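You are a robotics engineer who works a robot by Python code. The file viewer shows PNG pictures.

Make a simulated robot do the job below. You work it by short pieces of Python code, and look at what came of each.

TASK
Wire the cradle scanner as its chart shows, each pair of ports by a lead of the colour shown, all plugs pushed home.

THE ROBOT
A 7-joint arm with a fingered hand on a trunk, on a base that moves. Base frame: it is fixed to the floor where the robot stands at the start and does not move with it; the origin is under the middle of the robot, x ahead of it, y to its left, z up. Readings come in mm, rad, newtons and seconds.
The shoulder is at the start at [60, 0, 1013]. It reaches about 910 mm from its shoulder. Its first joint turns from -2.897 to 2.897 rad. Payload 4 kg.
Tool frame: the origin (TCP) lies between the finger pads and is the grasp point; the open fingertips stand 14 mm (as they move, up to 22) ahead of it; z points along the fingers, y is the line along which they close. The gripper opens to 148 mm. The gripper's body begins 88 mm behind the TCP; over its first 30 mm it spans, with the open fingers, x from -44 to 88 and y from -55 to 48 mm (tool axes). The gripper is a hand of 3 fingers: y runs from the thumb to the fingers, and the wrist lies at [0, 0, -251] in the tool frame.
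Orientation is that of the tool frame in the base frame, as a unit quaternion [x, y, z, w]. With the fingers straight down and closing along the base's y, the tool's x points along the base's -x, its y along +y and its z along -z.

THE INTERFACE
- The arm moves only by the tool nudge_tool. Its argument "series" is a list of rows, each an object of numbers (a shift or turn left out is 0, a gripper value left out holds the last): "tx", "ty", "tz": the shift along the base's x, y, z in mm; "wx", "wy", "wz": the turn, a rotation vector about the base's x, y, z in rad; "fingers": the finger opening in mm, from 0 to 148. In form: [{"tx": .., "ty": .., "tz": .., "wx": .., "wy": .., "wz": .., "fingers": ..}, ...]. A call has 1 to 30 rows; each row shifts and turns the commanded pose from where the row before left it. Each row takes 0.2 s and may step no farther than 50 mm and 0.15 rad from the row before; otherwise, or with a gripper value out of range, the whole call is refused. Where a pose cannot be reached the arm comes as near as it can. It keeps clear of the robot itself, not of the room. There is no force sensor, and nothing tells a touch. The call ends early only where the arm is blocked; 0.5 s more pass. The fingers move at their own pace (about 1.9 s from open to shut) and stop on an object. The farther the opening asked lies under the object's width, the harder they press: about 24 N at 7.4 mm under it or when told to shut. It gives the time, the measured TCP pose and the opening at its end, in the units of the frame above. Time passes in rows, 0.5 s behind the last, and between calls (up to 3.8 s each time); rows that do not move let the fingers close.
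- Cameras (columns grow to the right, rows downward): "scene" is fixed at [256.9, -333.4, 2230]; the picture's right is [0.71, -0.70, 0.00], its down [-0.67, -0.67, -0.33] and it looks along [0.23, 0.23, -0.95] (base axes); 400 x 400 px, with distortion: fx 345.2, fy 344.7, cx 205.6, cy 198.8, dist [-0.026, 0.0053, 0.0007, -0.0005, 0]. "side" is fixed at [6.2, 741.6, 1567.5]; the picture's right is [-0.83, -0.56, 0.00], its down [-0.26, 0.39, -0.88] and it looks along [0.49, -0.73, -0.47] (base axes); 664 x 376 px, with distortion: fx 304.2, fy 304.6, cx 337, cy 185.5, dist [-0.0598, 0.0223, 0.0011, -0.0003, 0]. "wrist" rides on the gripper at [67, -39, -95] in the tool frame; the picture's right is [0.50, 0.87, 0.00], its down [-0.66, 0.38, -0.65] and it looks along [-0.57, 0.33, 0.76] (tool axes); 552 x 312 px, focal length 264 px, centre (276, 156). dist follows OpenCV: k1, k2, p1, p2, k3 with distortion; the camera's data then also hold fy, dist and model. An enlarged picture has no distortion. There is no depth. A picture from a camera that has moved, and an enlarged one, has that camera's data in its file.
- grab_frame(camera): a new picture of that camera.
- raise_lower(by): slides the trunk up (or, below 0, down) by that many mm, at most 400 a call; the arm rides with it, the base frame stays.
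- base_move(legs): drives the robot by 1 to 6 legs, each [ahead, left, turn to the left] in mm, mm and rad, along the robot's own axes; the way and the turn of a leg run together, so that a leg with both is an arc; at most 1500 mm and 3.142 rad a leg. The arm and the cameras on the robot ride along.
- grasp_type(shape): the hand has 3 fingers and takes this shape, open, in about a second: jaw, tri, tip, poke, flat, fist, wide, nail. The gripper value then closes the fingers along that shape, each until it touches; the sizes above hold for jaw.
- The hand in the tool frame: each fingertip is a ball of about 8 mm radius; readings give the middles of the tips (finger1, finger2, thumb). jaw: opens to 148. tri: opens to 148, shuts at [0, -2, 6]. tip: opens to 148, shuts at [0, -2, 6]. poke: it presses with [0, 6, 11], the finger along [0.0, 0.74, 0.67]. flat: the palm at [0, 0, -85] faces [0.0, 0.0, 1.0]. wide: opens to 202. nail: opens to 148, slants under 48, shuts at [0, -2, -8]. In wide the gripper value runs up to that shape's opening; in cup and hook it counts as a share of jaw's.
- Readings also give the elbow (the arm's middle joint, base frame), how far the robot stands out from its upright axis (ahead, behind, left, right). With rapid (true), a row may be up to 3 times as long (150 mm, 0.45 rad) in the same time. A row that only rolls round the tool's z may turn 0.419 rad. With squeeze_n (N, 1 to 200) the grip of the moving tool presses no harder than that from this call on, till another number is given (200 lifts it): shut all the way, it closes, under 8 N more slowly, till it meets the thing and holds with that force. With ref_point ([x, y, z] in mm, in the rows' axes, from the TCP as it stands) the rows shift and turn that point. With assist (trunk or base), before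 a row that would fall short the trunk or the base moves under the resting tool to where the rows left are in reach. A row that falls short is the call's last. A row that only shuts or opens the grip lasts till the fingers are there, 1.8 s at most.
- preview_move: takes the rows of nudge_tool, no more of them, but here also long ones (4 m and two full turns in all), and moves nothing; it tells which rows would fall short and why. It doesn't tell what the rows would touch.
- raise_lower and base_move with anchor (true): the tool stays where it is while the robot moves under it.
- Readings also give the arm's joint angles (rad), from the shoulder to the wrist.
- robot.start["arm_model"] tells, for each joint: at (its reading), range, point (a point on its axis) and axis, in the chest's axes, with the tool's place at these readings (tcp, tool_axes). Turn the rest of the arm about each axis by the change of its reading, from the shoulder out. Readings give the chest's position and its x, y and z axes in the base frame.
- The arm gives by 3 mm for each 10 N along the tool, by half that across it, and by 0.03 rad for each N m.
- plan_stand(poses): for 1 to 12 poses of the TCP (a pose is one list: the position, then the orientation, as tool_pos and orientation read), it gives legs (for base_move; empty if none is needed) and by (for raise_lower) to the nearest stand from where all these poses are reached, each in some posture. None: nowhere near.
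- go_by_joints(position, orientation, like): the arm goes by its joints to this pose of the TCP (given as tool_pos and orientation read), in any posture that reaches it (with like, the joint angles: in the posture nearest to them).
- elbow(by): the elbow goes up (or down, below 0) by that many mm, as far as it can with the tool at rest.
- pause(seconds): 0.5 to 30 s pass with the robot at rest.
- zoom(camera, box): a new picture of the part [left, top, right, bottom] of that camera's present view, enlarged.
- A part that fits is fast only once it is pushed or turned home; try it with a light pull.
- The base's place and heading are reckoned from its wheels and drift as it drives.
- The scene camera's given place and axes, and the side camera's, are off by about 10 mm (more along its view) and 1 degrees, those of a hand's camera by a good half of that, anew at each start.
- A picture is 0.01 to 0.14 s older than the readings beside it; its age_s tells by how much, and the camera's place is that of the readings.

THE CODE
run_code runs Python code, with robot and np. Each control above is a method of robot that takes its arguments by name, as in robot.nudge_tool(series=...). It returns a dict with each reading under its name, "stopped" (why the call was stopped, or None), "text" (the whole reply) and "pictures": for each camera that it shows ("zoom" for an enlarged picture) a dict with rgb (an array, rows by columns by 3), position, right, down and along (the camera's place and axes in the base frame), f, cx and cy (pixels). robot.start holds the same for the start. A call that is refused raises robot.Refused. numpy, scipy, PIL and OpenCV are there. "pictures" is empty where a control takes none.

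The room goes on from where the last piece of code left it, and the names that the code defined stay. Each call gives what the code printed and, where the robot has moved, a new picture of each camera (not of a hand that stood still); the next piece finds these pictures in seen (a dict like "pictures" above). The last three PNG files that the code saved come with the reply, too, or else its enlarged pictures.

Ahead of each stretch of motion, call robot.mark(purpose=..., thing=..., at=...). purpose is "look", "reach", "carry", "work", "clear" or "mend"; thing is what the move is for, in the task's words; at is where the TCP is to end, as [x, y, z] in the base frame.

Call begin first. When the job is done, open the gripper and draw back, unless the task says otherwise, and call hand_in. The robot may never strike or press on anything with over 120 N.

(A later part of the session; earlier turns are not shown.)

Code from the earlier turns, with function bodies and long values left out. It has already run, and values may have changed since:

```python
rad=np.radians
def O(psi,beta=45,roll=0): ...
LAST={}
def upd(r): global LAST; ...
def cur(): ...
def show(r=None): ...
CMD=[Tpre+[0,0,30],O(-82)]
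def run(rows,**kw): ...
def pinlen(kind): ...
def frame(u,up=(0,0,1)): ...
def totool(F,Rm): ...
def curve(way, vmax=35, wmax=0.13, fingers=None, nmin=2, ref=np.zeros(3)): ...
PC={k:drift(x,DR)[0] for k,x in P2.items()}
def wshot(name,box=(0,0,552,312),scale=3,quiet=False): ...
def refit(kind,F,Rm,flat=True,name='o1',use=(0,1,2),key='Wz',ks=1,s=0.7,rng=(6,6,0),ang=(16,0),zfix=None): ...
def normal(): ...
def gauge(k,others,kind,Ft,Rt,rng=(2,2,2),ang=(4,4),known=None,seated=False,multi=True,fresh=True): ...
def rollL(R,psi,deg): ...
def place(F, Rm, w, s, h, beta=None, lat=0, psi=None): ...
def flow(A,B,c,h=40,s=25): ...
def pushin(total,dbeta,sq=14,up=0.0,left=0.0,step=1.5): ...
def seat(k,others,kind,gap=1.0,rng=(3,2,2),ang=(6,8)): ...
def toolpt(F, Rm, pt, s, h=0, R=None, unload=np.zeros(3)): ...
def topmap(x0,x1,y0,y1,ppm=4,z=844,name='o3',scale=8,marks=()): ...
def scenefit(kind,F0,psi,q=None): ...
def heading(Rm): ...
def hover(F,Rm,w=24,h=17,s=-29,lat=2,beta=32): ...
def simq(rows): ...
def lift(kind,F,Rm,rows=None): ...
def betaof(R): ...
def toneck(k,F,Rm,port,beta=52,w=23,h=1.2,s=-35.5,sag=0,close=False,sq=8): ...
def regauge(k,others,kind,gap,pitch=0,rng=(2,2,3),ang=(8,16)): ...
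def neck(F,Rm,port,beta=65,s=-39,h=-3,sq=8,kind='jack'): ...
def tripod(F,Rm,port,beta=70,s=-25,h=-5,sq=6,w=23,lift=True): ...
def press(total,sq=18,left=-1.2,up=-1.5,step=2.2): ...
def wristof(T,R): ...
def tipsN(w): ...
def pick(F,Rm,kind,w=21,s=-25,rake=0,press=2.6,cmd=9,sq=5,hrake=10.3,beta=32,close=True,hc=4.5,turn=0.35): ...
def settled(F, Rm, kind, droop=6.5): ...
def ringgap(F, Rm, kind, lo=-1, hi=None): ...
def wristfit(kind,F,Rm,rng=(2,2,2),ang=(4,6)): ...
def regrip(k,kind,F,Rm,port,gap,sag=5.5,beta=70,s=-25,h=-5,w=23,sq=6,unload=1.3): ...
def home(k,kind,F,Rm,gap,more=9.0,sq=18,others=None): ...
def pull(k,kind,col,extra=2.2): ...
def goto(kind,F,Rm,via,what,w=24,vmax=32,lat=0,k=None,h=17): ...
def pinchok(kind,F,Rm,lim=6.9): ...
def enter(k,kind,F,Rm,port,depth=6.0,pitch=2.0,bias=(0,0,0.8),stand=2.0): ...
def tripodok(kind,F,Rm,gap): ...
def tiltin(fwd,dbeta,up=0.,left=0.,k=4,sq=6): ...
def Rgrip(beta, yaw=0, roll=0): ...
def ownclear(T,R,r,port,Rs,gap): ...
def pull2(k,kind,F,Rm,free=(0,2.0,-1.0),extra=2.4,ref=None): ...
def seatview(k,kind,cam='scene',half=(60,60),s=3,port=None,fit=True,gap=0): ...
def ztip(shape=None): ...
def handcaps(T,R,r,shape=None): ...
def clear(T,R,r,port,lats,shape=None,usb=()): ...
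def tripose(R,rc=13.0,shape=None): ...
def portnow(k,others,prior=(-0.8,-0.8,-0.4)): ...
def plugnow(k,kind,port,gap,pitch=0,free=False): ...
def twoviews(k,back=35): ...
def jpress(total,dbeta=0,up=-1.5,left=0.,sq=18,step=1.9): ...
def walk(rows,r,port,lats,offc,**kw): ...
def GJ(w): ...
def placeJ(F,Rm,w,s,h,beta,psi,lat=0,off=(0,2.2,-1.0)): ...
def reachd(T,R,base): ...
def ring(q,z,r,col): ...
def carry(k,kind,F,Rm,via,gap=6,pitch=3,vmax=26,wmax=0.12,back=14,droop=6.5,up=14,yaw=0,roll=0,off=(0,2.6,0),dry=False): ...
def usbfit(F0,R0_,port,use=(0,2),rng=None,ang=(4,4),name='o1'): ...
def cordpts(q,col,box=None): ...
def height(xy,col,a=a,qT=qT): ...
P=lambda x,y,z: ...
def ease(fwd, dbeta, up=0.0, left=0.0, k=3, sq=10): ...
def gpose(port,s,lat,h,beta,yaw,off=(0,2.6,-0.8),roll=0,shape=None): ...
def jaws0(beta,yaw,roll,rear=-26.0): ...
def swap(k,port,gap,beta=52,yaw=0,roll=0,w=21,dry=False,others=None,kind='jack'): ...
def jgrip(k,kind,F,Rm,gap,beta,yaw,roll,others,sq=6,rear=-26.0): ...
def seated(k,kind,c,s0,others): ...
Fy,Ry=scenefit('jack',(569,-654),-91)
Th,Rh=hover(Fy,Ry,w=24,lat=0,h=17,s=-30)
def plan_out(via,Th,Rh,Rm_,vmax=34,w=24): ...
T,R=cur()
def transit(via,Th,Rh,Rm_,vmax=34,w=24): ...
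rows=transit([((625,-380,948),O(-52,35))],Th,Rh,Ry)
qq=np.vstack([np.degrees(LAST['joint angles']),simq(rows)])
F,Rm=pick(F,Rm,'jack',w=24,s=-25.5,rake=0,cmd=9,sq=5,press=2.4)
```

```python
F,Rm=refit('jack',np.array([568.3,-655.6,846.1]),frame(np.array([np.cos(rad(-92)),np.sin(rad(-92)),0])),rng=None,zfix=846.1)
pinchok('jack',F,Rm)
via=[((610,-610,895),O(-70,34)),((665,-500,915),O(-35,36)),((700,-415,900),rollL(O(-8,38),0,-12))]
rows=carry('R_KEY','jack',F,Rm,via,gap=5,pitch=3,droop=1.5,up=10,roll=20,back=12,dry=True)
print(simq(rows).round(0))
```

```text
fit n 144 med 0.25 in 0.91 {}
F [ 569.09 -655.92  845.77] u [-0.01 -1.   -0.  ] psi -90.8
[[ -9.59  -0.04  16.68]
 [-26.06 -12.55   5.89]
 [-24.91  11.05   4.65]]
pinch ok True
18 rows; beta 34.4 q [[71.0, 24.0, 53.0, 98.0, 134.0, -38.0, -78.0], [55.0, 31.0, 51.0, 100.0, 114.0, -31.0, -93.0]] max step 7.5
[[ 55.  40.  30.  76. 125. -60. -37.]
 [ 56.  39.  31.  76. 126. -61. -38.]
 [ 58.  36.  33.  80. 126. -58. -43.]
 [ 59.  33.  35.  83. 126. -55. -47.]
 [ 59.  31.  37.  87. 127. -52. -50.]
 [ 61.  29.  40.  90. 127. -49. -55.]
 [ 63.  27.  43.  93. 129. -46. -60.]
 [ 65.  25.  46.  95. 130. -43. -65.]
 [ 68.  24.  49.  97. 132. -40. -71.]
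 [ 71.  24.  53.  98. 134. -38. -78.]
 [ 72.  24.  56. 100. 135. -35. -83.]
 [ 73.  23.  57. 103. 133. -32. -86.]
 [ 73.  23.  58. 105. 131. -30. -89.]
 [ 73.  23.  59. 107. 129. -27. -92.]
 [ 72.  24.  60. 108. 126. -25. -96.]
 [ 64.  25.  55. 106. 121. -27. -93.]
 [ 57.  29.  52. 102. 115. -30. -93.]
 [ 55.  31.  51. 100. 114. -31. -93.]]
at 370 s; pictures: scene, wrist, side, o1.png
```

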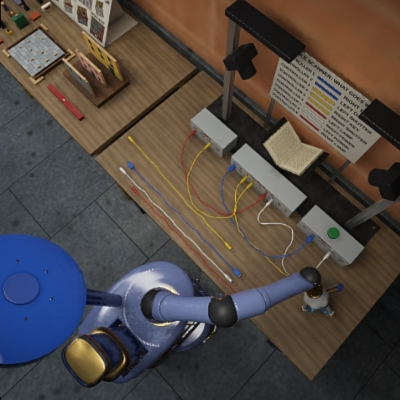

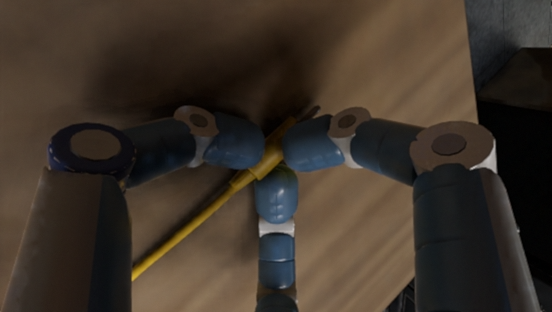

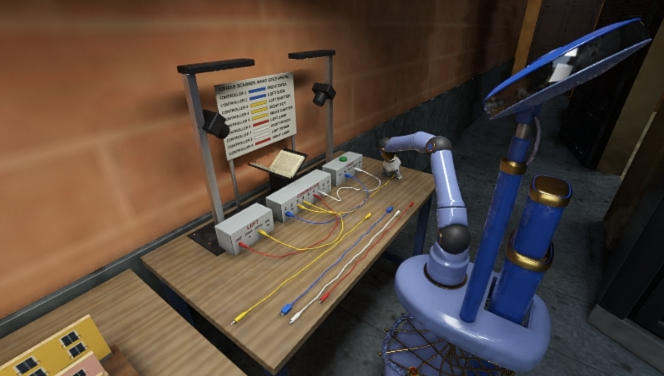

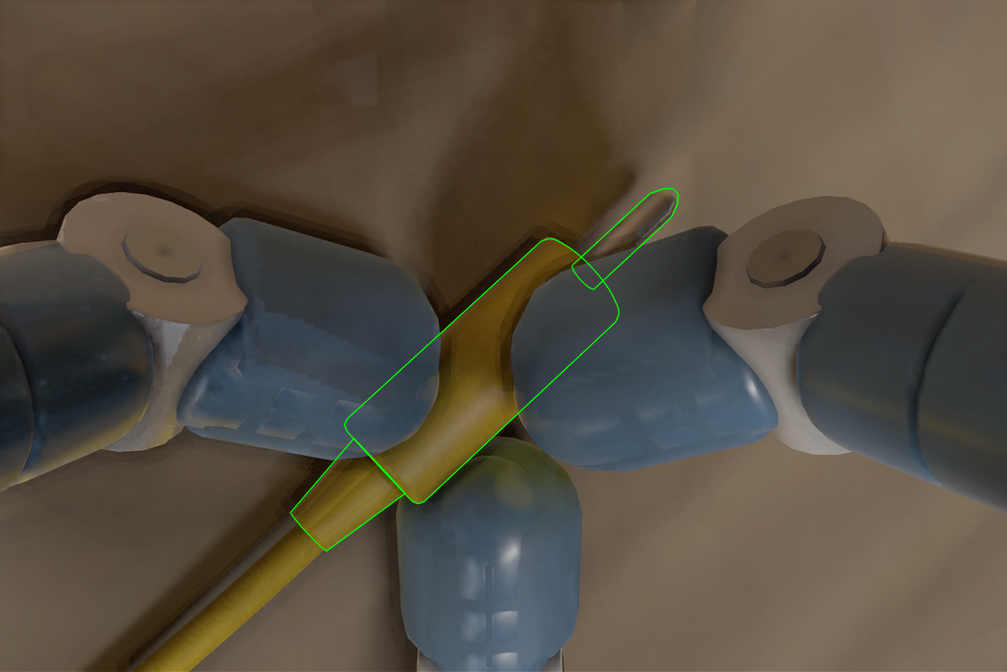

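```python
print(PC['R_KEY'],PC['R_DATA'],PC['R_POWER'])
walk(rows,13.5,PC['R_KEY'],[-45.5,-137],np.array([0,3.,-1.5]),shape='nail',usb=(-45.5,))
```

```text
[ 758.83 -389.73  879.52] [ 758.14 -435.33  879.52] [ 756.82 -526.59  879.53]
{-45.5: (99.0, 99.0), -137: (99.0, 59.6), 'table': 3.6, 'panel': 95.9}
{-45.5: (99.0, 99.0), -137: (99.0, 60.7), 'table': 12.4, 'panel': 99.0}
{-45.5: (99.0, 99.0), -137: (99.0, 51.9), 'table': 27.3, 'panel': 103.5}
{-45.5: (99.0, 99.0), -137: (88.2, 39.0), 'table': 38.7, 'panel': 102.6}
{-45.5: (99.0, 90.7), -137: (81.9, 35.1), 'table': 46.7, 'panel': 101.3}
{-45.5: (99.0, 74.7), -137: (85.5, 30.9), 'table': 52.4, 'panel': 103.2}
{-45.5: (95.5, 62.7), -137: (84.8, 35.1), 'table': 57.6, 'panel': 106.0}
{-45.5: (90.4, 55.6), -137: (87.4, 40.8), 'table': 61.9, 'panel': 108.9}
{-45.5: (86.9, 50.6), -137: (85.7, 48.0), 'table': 65.1, 'panel': 105.3}
{-45.5: (80.1, 42.7), -137: (83.7, 53.0), 'table': 66.9, 'panel': 97.1}
{-45.5: (75.6, 37.9), -137: (85.3, 58.9), 'table': 66.1, 'panel': 89.3}
{-45.5: (70.5, 33.3), -137: (91.5, 65.8), 'table': 61.8, 'panel': 82.8}
{-45.5: (61.8, 30.5), -137: (99.0, 72.4), 'table': 56.3, 'panel': 76.7}
{-45.5: (54.7, 28.0), -137: (99.0, 79.3), 'table': 49.8, 'panel': 69.7}
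{-45.5: (49.3, 22.9), -137: (99.0, 84.8), 'table': 43.0, 'panel': 60.3}
{-45.5: (42.4, 18.1), -137: (99.0, 90.3), 'table': 32.9, 'panel': 42.7}
{-45.5: (25.9, 12.0), -137: (99.0, 91.0), 'table': 22.6, 'panel': 19.2}
{-45.5: (16.9, 9.3), -137: (96.7, 89.2), 'table': 20.5, 'panel': 6.8}
at 370 s; pictures: none, as the robot has not moved
```

```python
k='R_KEY'; kind='jack'; others=['R_SHUT']
Ft,Rt=carry(k,kind,F,Rm,via,gap=5,pitch=3,droop=1.5,up=10,roll=20,back=12)
F,Rm,port,e=gauge(k,others,kind,Ft,Rt,rng=(3,3,3),ang=(10,10))
```

```text
18 rows; beta 34.4 q [[71.0, 24.0, 53.0, 98.0, 134.0, -38.0, -78.0], [55.0, 31.0, 51.0, 100.0, 114.0, -31.0, -93.0]] max step 7.5
cmd [ 723.29 -393.28  879.94] meas-cmd [ 0.51  2.48 -1.14] [ 0.13  0.07 -0.1 ]
t 373.7 pos [723.8, -390.8, 878.8] w 11.2 tips [[8.8, 5.2, -10.4], [-12.4, 6.9, -8.1], [0.0, -14.1, -8.4]] q [ 56.  31.  52. 100. 113. -32. -92.] elbow [270.5, -327.0, 1186.7] base [80.2, -182.9, -0.001] chest [80.4, -182.9, 910.4]
camTCP-cmd [ 0.66  0.86 -1.66] [ 0.17  0.07 -0.2 ]
   R_KEY q 1.0 grow 0.03 on z [-0.96 -2.51  0.  ] 
   R_SHUT q 1.0 grow -0.02 on z [-0.78 -4.03  0.  ] 
fit n 144 med 0.54 in 0.78 {}
wrist TIP (in,left,up) [-3.87 -0.39 -1.46] yaw,pitch [3.61 5.87] roll -18.6
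fit n 201 med 0.52 in 0.87 {}
three TIP (in,left,up) [-4.11  0.87 -0.49] yaw,pitch [5.51 7.31] roll -18.6
shift [-1.68 -1.27  0.89] in tool [11.6   4.74  8.78] [0.8  0.39 0.46]
[[-10.97   4.54  15.33]
 [-26.13  -9.44   9.67]
 [-24.51  13.49   1.52]]
at 374 s; pictures: scene, wrist, side, o2.png, o1.png
```

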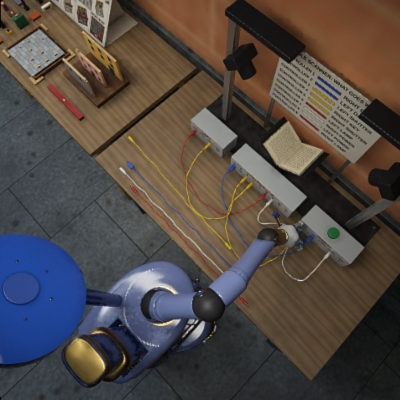

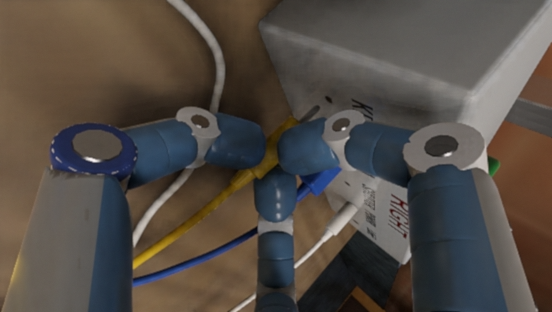

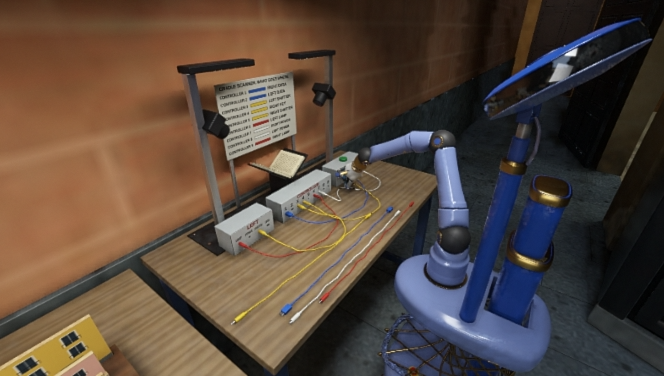

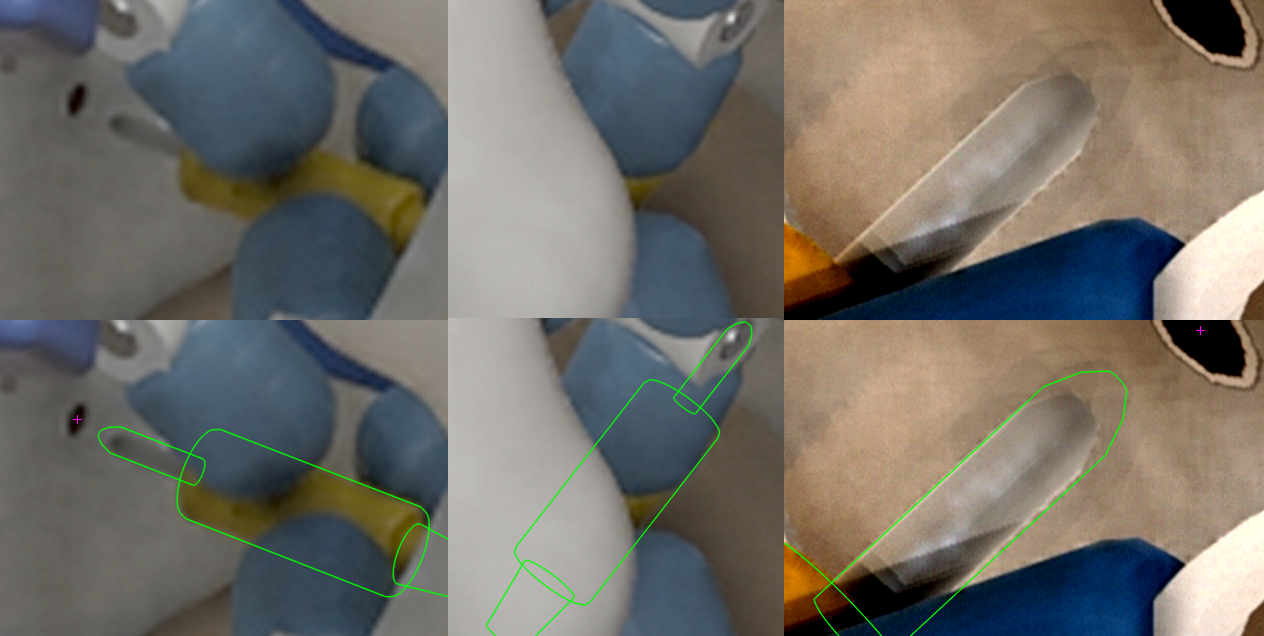

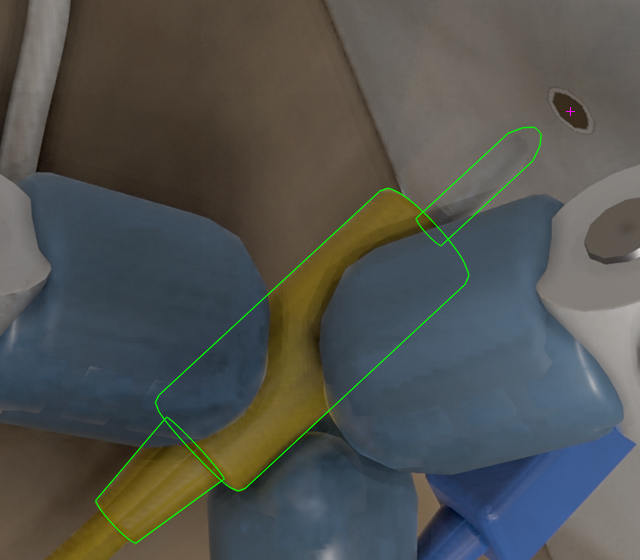

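```python
F=F-Rm[:,0]*1.2
F,Rm,port,gap=enter(k,kind,F,Rm,port,depth=5.5,pitch=6.5,bias=(0,0,0))
```

```text
cmd [ 733.95 -391.51  880.99] meas-cmd [-2.95  2.21 -0.19] [ 0.1  -0.93 -0.01]
t 375.9 pos [731.0, -389.3, 880.8] w 10.2 tips [[6.3, 3.4, -12.3], [-12.4, 6.9, -8.1], [0.9, -14.1, -8.4]] q [ 51.  32.  49.  97. 112. -36. -86.] elbow [284.7, -316.5, 1183.7] base [80.1, -182.9, -0.001] chest [81.1, -182.2, 910.4]
camTCP-cmd [-2.26  3.16  1.95] [ 0.   -0.94 -0.06]
fit n 91 med 0.38 in 0.93 {}
rim: score 0.47 gap 9.7 offset 0.6 0.4
yaw,pitch [1.07 3.87]
[[-15.02   4.86  16.4 ]
 [-26.45  -9.49   9.85]
 [-23.25  13.96   2.25]]
at 376 s; pictures: scene, wrist, side, o1.png, o2.png
```

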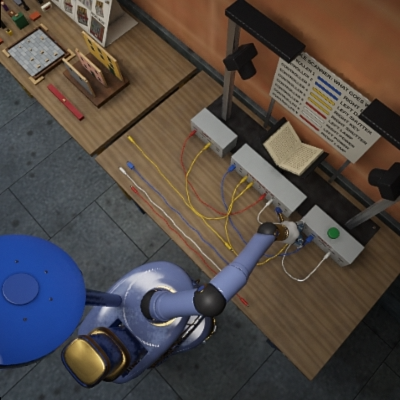

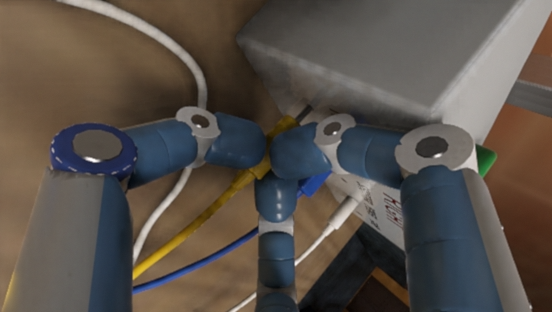

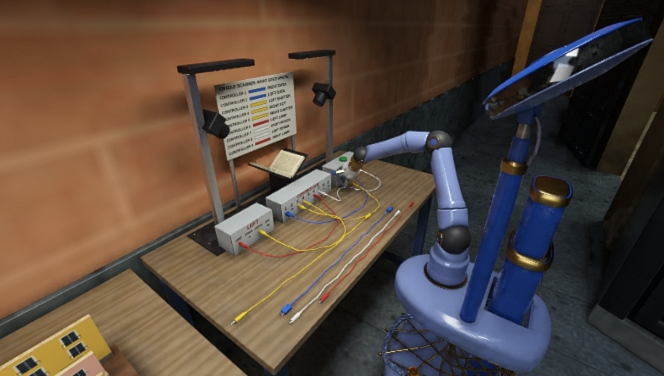

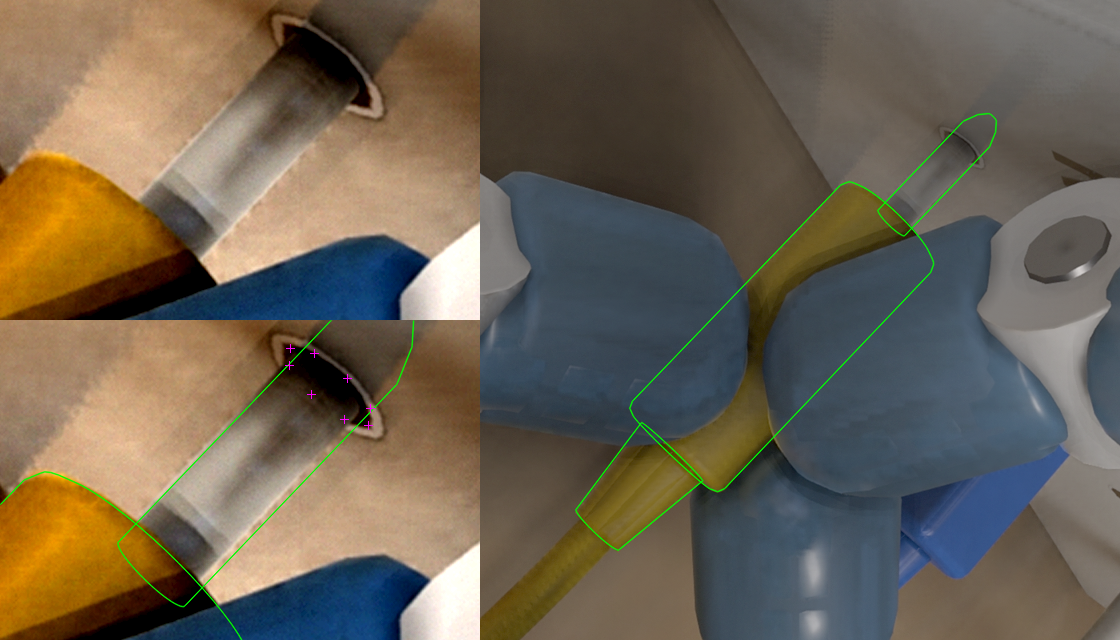

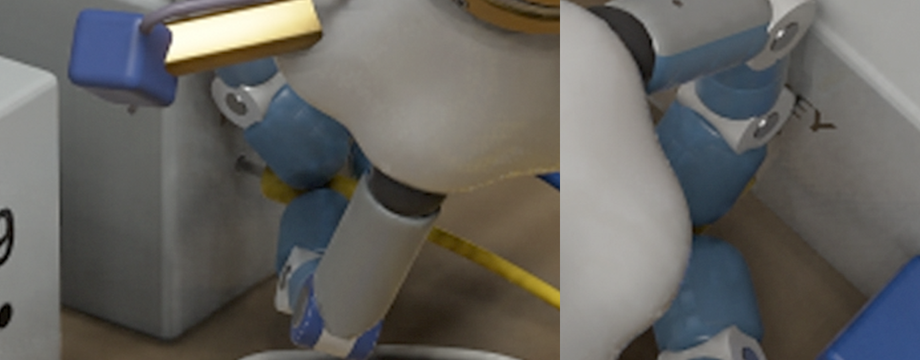

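```python
print(pinlen('jack'))
Ft,Rt=totool(F,Rm)
ease(1.0,8,up=1.5,k=4)
wshot('Wz',(160,60,400,220),6)
F,Rm,port,gap=wristfit(kind,F+normal()*2.5,Rm,rng=(3,2,2),ang=(5,6))
twoviews(k)
```

```text
14
cmd [ 734.66 -391.03  883.81] meas-cmd [-1.06  2.33 -0.21] [-0.13 -0.04 -0.1 ]
t 377.1 pos [733.6, -388.7, 883.6] w 10.3 tips [[8.6, 4.2, -12.0], [-12.4, 6.9, -8.1], [-0.3, -13.0, -8.0]] q [ 51.  28.  45. 103. 101. -25. -73.] elbow [278.4, -306.6, 1194.6] base [80.3, -182.9, -0.001] chest [81.0, -182.1, 911.1]
camTCP-cmd [-0.2   2.04 -0.82] [-0.18  0.11 -0.06]
fit n 95 med 0.48 in 0.93 {}
rim: score 0.49 gap 8.2 offset -0.2 0.0
yaw,pitch [-0.02  2.63]
[[-14.28   6.6   18.32]
 [-25.83  -9.26   9.47]
 [-23.43  12.61   1.85]]
at 377 s; pictures: scene, wrist, side, o1.png, o2.png
```

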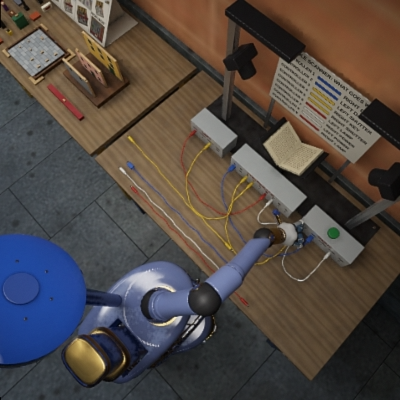

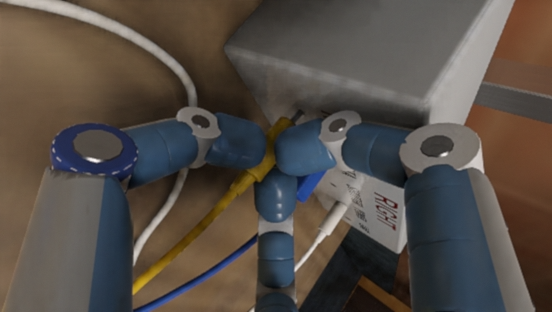

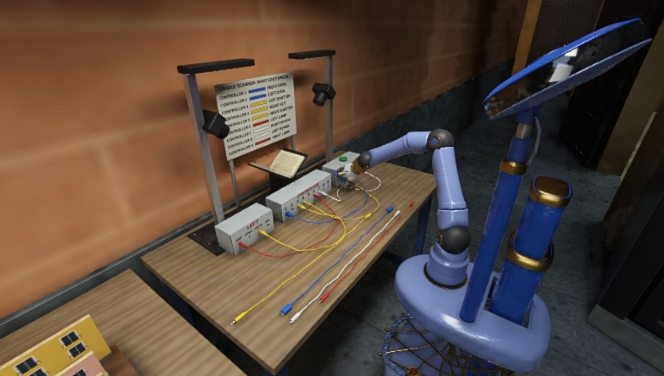

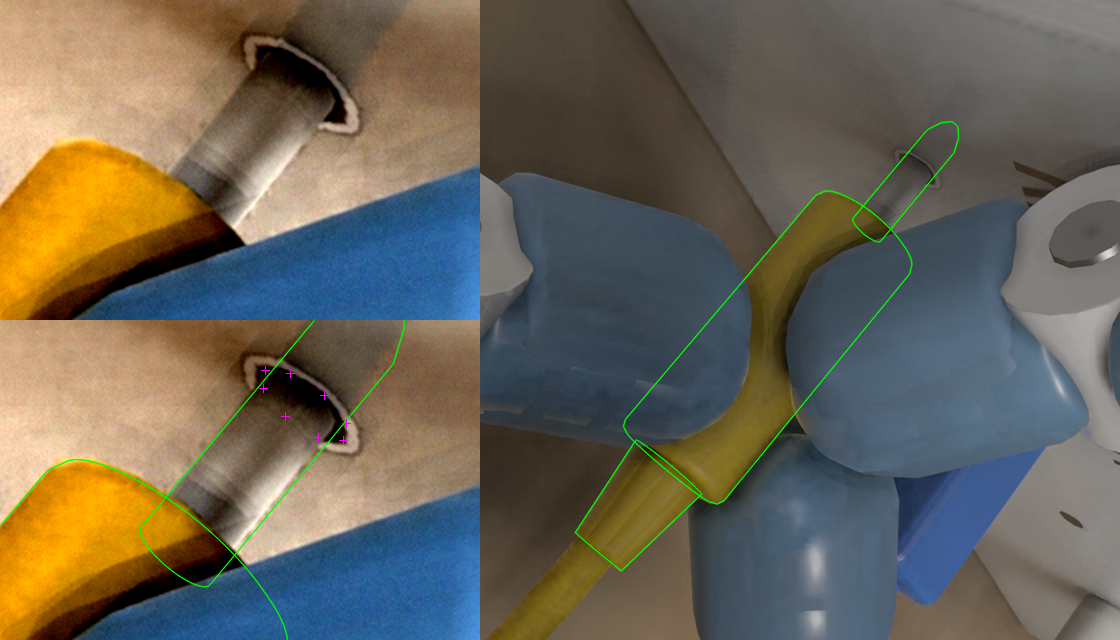

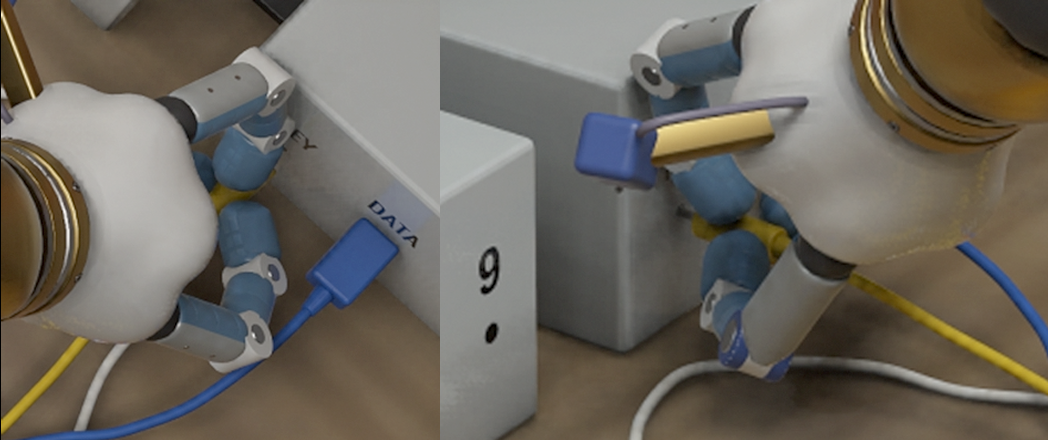

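```python
for beta,yaw,roll in ((52,0,20),(48,0,20),(48,0,12),(48,-8,15),(50,8,15)):
    s0=jaws0(beta,yaw,roll); T_,R_=gpose(port,s0,0,0,beta,yaw,off=(0,0,0),roll=roll,shape='jaw'); rr=tripose(R_,shape='jaw')[1]
    print(beta,yaw,roll,round(s0,1),clear(T_,R_,rr,port,[-45.5],shape='jaw',usb=(-45.5,)))
    r1,r2=swap(k,port,gap,beta=beta,yaw=yaw,roll=roll,others=others,kind=kind,dry=True)
print(simq(r1+r2).round(0))
```

```text
52 0 20 -22.9 {-45.5: (9.9, 12.4), 'table': 22.5, 'panel': 4.5}
6 9 [[84.0, 24.0, 72.0, 111.0, 128.0, -17.0, -105.0], [20.0, 16.0, -2.0, 114.0, 124.0, 7.0, -93.0]] max step 20.8
48 0 20 -23.1 {-45.5: (10.4, 13.7), 'table': 23.5, 'panel': 2.8}
6 9 [[81.0, 25.0, 71.0, 107.0, 132.0, -24.0, -108.0], [53.0, 19.0, 38.0, 111.0, 103.0, -9.0, -78.0]] max step 9.2
48 0 12 -23.1 {-45.5: (9.0, 10.7), 'table': 25.6, 'panel': 2.8}
6 9 [[84.0, 29.0, 75.0, 105.0, 135.0, -26.0, -111.0], [68.0, 25.0, 55.0, 108.0, 123.0, -12.0, -98.0]] max step 10.4
48 -8 15 -21.1 {-45.5: (6.0, 9.7), 'table': 24.8, 'panel': 1.1}
6 9 [[86.0, 35.0, 80.0, 103.0, 136.0, -30.0, -123.0], [75.0, 32.0, 65.0, 106.0, 126.0, -17.0, -114.0]] max step 14.8
50 8 15 -21.0 {-45.5: (10.9, 13.6), 'table': 23.9, 'panel': 2.0}
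6 9 [[77.0, 20.0, 64.0, 110.0, 128.0, -18.0, -93.0], [48.0, 19.0, 33.0, 113.0, 74.0, -9.0, -38.0]] max step 12.8
[[ 52.  27.  45. 104. 102. -25. -74.]
 [ 55.  25.  47. 106. 106. -23. -76.]
 [ 59.  22.  50. 107. 111. -21. -80.]
 [ 65.  21.  55. 109. 118. -19. -84.]
 [ 73.  20.  61. 110. 125. -18. -90.]
 [ 77.  20.  64. 110. 128. -18. -93.]
 [ 75.  19.  63. 110. 127. -17. -92.]
 [ 72.  19.  59. 111. 124. -15. -88.]
 [ 68.  18.  54. 111. 120. -14. -85.]
 [ 63.  18.  49. 111. 116. -12. -80.]
 [ 58.  17.  44. 112. 110. -10. -74.]
 [ 53.  17.  37. 112. 102.  -9. -66.]
 [ 47.  17.  32. 112.  91.  -7. -54.]
 [ 46.  18.  31. 112.  78.  -8. -42.]
 [ 48.  19.  33. 113.  74.  -9. -38.]]
at 377 s; pictures: scene, wrist, side
```

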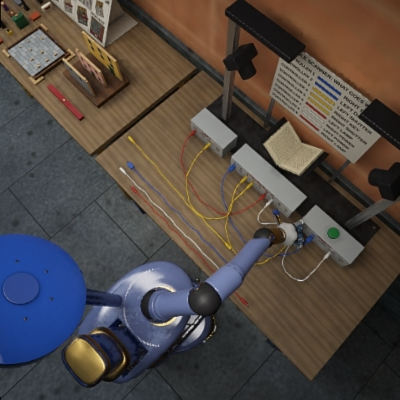

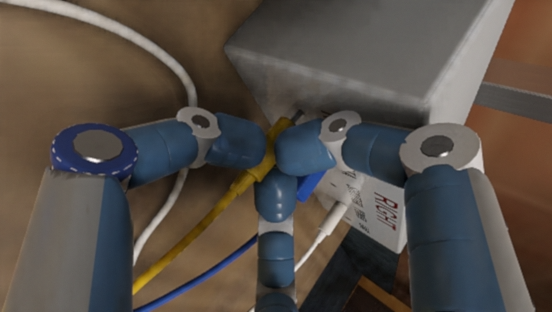

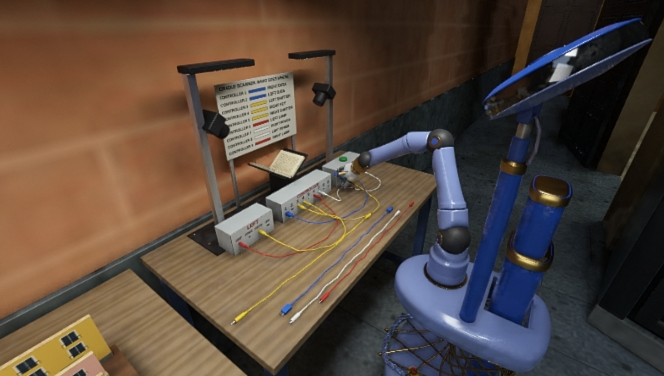

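```python
def simpress(k,port,gap,beta,yaw,roll,dbeta=2):
    r1,r2=swap(k,port,gap,beta=beta,yaw=yaw,roll=roll,dry=True); s0=jaws0(beta,yaw,roll)
    keep=CMD[0].copy(),CMD[1].copy()
    CMD[0],CMD[1]=gpose(port,s0-gap-15,0,17,beta,yaw,roll=roll,shape='jaw')
    r3=curve([gpose(port,s0-gap-5,0,7,beta,yaw,roll=roll,shape='jaw'),gpose(port,s0-gap,0,0,beta,yaw,roll=roll,shape='jaw'),gpose(port,s0+3,0,0,beta+dbeta,yaw,roll=roll,shape='jaw')],vmax=4)
    CMD[0],CMD[1]=keep
    q=simq(r1+r2+r3); print('   ',beta,yaw,roll,'q6',q[-len(r3):,5].round(0),'steps',np.abs(np.diff(q,axis=0)).max(1)[-len(r3):].round(0),q[-1].round(0))
for a in ((48,0,12),(48,0,8),(47,0,10),(50,0,8),(50,-4,10),(50,4,10)): simpress(k,port,gap,*a)
```

```text
6 9 [[84.0, 29.0, 75.0, 105.0, 135.0, -26.0, -111.0], [68.0, 25.0, 55.0, 108.0, 123.0, -12.0, -98.0]] max step 10.4
    48 0 12 q6 [-12. -12. -11. -11. -10. -10.  -9.  -8.  -7.  -6.] steps [1. 1. 1. 1. 1. 2. 1. 2. 2. 1.] [ 55.  27.  41. 106. 116.  -6. -89.]
6 9 [[85.0, 31.0, 77.0, 105.0, 137.0, -27.0, -112.0], [73.0, 29.0, 61.0, 107.0, 128.0, -14.0, -103.0]] max step 11.3
    48 0 8 q6 [-14. -14. -13. -13. -13. -12. -12. -10.  -9.  -9.] steps [1. 1. 1. 1. 1. 1. 1. 1. 1. 1.] [ 63.  30.  50. 105. 123.  -9. -97.]
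6 9 [[84.0, 30.0, 76.0, 104.0, 137.0, -28.0, -112.0], [71.0, 28.0, 59.0, 107.0, 126.0, -15.0, -102.0]] max step 11.2
    47 0 10 q6 [-15. -15. -15. -14. -14. -13. -13. -12. -10. -10.] steps [1. 1. 1. 1. 1. 1. 1. 1. 1. 1.] [ 61.  29.  48. 104. 121. -10. -95.]
6 9 [[86.0, 31.0, 77.0, 106.0, 135.0, -24.0, -111.0], [72.0, 28.0, 59.0, 109.0, 126.0, -10.0, -101.0]] max step 10.4
    50 0 8 q6 [-10.  -9.  -9.  -9.  -8.  -8.  -7.  -6.  -4.  -4.] steps [1. 1. 1. 1. 1. 2. 1. 2. 2. 1.] [ 60.  28.  45. 106. 123.  -4. -96.]
6 9 [[88.0, 34.0, 80.0, 105.0, 136.0, -26.0, -117.0], [76.0, 31.0, 64.0, 108.0, 127.0, -12.0, -109.0]] max step 12.6
    50 -4 10 q6 [-12. -12. -12. -11. -11. -10. -10.  -8.  -7.  -7.] steps [1. 1. 1. 1. 1. 1. 1. 1. 1. 1.] [  66.   32.   53.  105.  124.   -7. -104.]
6 9 [[84.0, 26.0, 73.0, 108.0, 133.0, -21.0, -103.0], [59.0, 21.0, 43.0, 110.0, 118.0, -5.0, -85.0]] max step 8.9
    50 4 10 q6 [-5. -5. -4. -4. -3. -2. -1.  1.  3.  4.] steps [1. 2. 2. 2. 3. 3. 3. 5. 5. 2.] [ 35.  22.  15. 108. 117.   4. -79.]
at 377 s; pictures: scene, wrist, side
```

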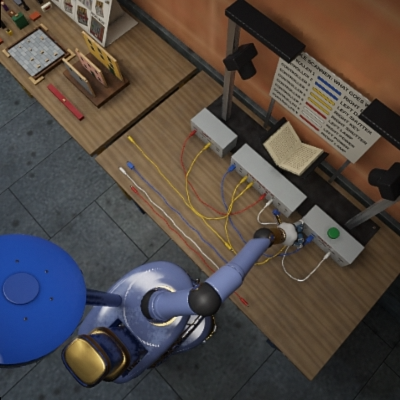

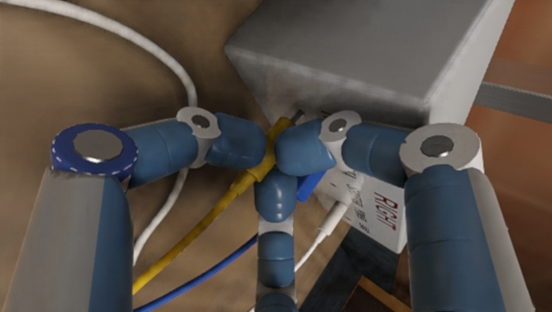

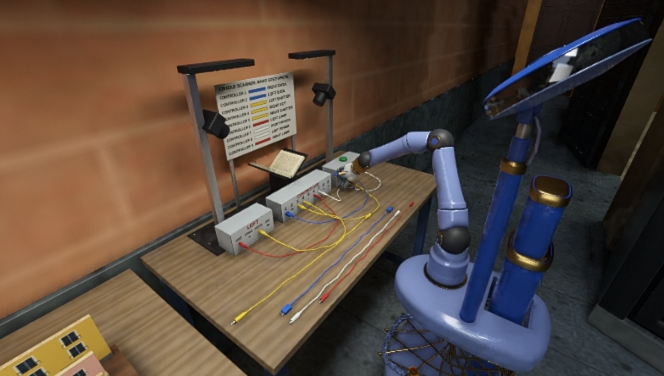

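```python
beta,yaw,roll=50,0,10
F,Rm,port=swap(k,port,gap,beta=beta,yaw=yaw,roll=roll,others=['R_SHUT'],kind=kind)
```

```text
6 9 [[86.0, 30.0, 77.0, 107.0, 135.0, -23.0, -110.0], [70.0, 26.0, 55.0, 109.0, 124.0, -9.0, -99.0]] max step 10.2
cmd [ 680.97 -391.    937.28] meas-cmd [-0.17  2.9  -1.58] [ 0.06 -0.41 -0.36]
cmd [ 707.76 -391.12  903.41] meas-cmd [-0.56  4.02 -1.31] [ 0.06 -0.01 -0.02]
t 383.1 pos [707.2, -387.1, 902.1] w 27.7 tips [[12.5, 8.2, 5.5], [-13.4, 7.6, 5.3], [-0.5, -23.5, 5.4]] q [ 70.  25.  56. 110. 121.  -9. -95.] elbow [224.5, -322.7, 1206.3] base [80.3, -182.9, -0.001] chest [81.1, -182.0, 911.1]
camTCP-cmd [ 0.4   4.79 -0.09] [ 0.08 -0.16 -0.31]
   R_SHUT q 1.0 grow 0.0 on z [-0.4  -1.98  0.  ] 
shift [-1.04 -0.8   0.63]
fit n 109 med 0.46 in 1.0 {}
face [-8.62  0.83 -1.29] yaw,pitch [-1.78  3.92]
[[-25.09   2.18  34.23]
 [-40.41 -13.42  20.32]
 [-44.57  18.8   11.46]]
at 383 s; pictures: scene, wrist, side, o1.png, o2.png
```

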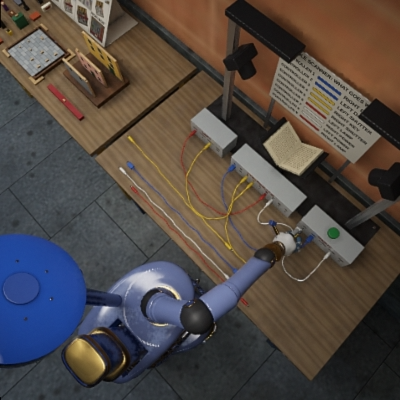

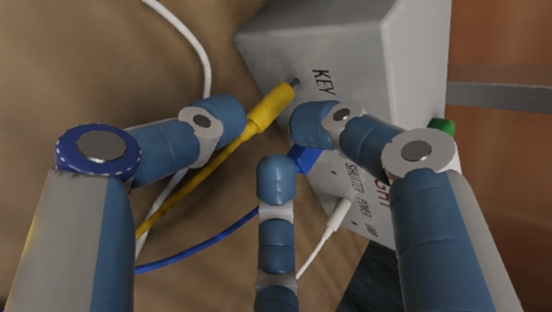

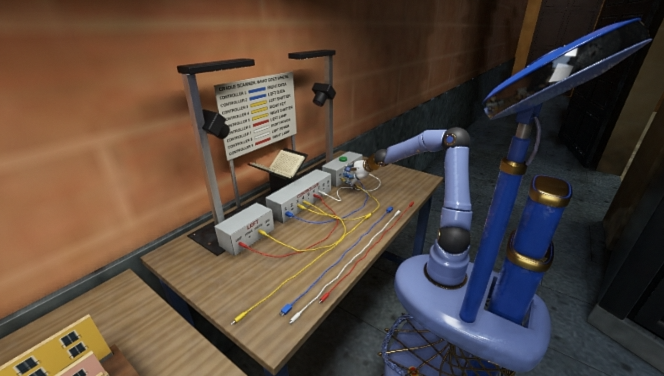

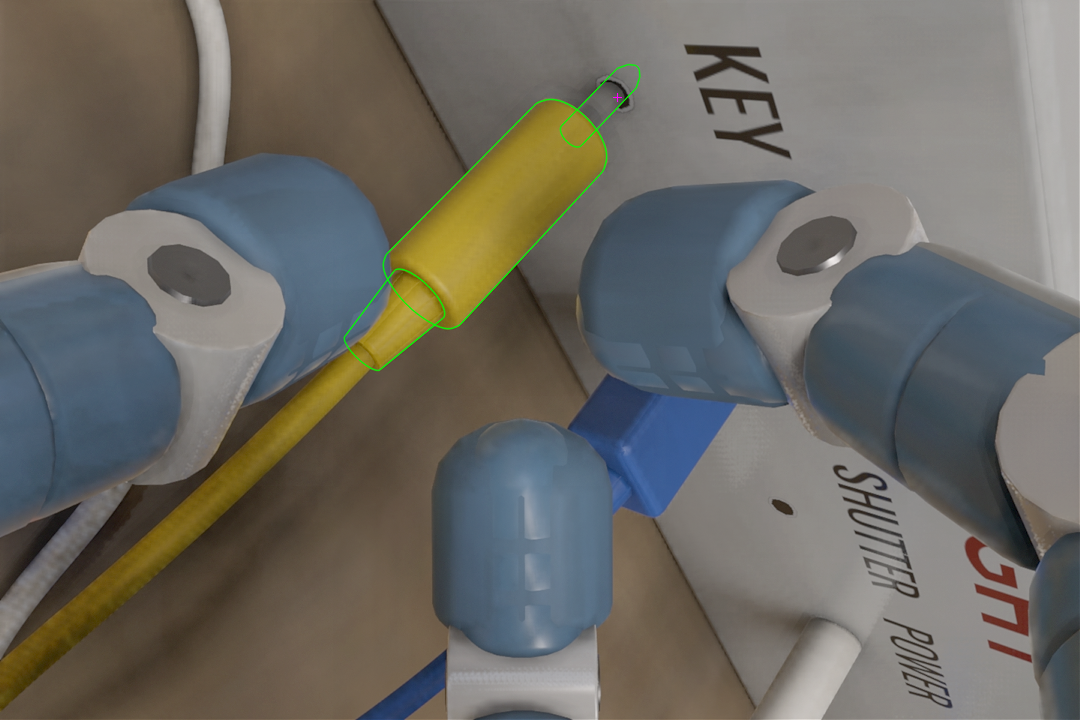

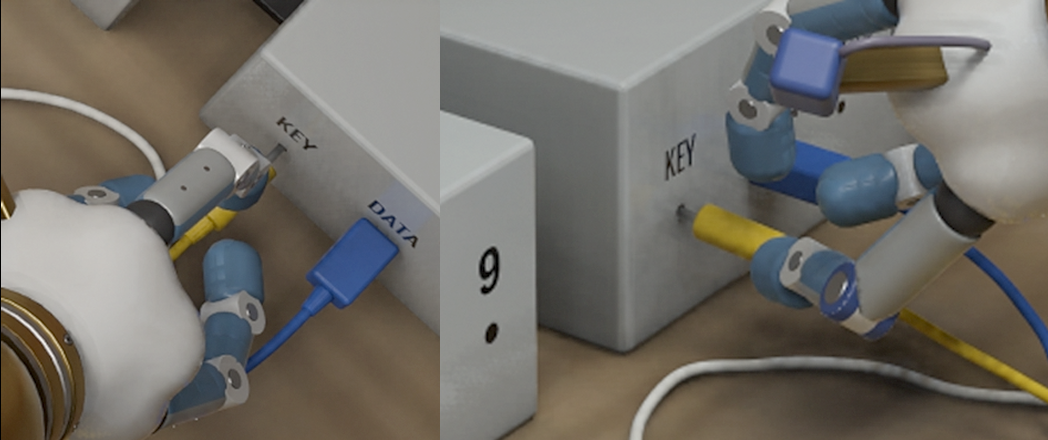

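```python
F,Rm,port,gap=jgrip(k,kind,F,Rm,8.3,beta,yaw,roll,others)
```

```text
cmd [ 723.22 -393.31  884.93] meas-cmd [-0.62  3.81 -0.03] [ 0.14 -0.13 -0.1 ]
t 385.7 pos [722.6, -389.5, 884.9] w 11.6 tips [[12.3, 8.0, 6.0], [-11.4, 7.5, 6.2], [0.5, -12.7, 6.4]] q [ 61.  27.  46. 108. 117.  -6. -90.] elbow [247.9, -322.2, 1202.1] base [80.3, -182.9, -0.001] chest [80.9, -181.9, 911.1]
camTCP-cmd [-0.53  3.94  1.45] [ 0.03 -0.13 -0.26]
fit n 97 med 0.02 in 0.96 {}
rim: score 0.43 gap 9.3 offset -0.2 -0.4
yaw,pitch [1.19 3.04]
[[-10.23   1.28  14.35]
 [-24.46 -12.4    1.23]
 [-23.8   10.68  -2.84]]
at 386 s; pictures: scene, wrist, side, o1.png, o2.png
```

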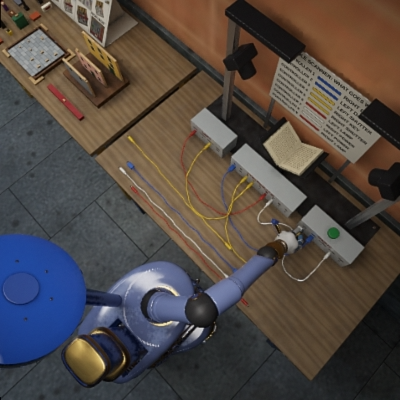

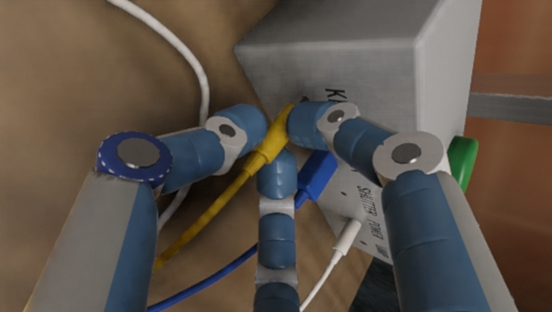

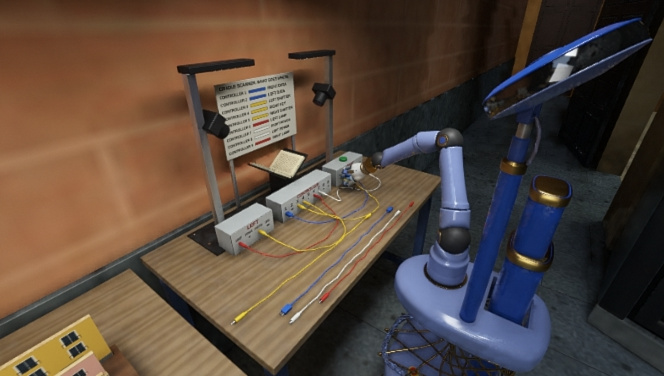

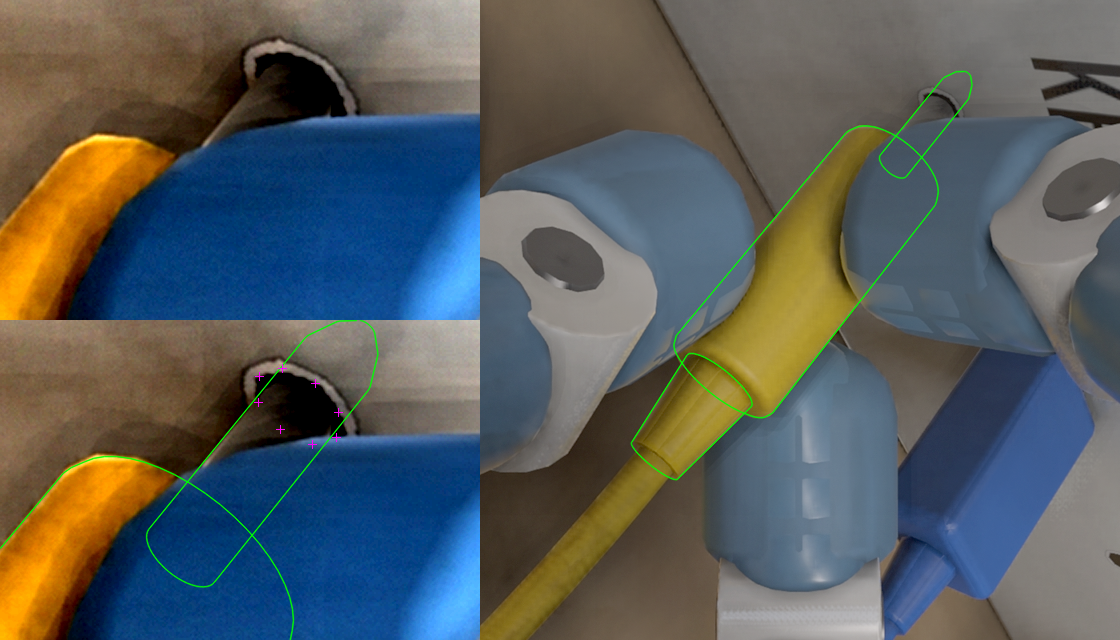

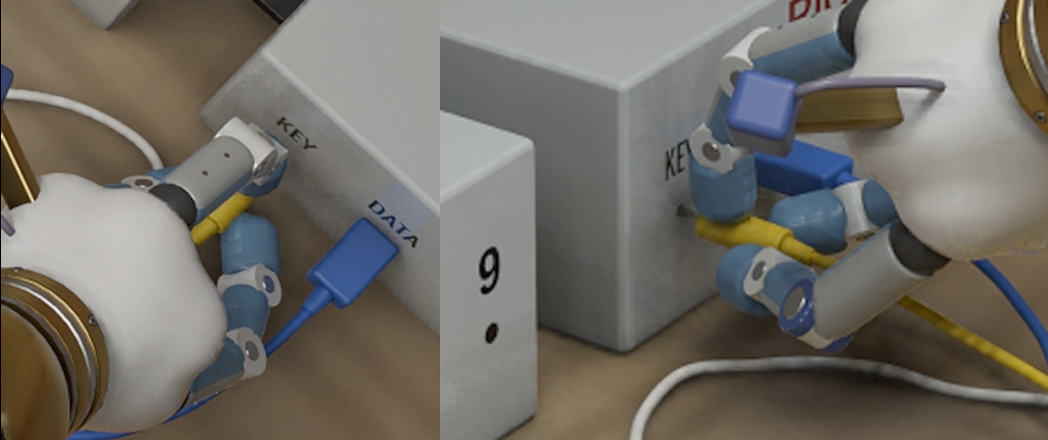

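```python
c=tripose(Rgrip(beta,yaw,roll))[0]; s0=jaws0(beta,yaw,roll)
jpress(8.9+6.5,dbeta=4,up=-1.2,left=0.2,sq=17,step=2.3)
F,Rm=seated(k,kind,c,s0,others)
```

```text
cmd [ 738.03 -393.34  883.64] meas-cmd [-4.03  5.14  1.86] [-0.08 -0.35  0.07]
t 387.7 pos [734.0, -388.2, 885.5] w 11.5 tips [[8.7, 6.5, 5.0], [-10.1, 7.0, 4.9], [-0.2, -11.6, 5.3]] q [ 42.  23.  22. 109. 120.   7. -87.] elbow [267.3, -280.6, 1208.3] base [80.2, -182.9, -0.001] chest [80.5, -182.2, 910.0]
camTCP-cmd [-5.71  3.49  3.27] [-0.05 -0.37 -0.01]
fit n 85 med 0.03 in 0.94 {}
   R_SHUT q 1.0 grow -0.01 on z [-1.71 -3.83  0.  ] 
shift [-2.67 -1.47  1.01]
face [ 0.45 -0.27 -1.05] yaw,pitch [0.72 1.99]
[[-13.49   1.03  13.92]
 [-23.59 -10.66   3.18]
 [-23.3    9.93  -1.3 ]]
at 388 s; pictures: scene, wrist, side, o1.png, o3.png
```

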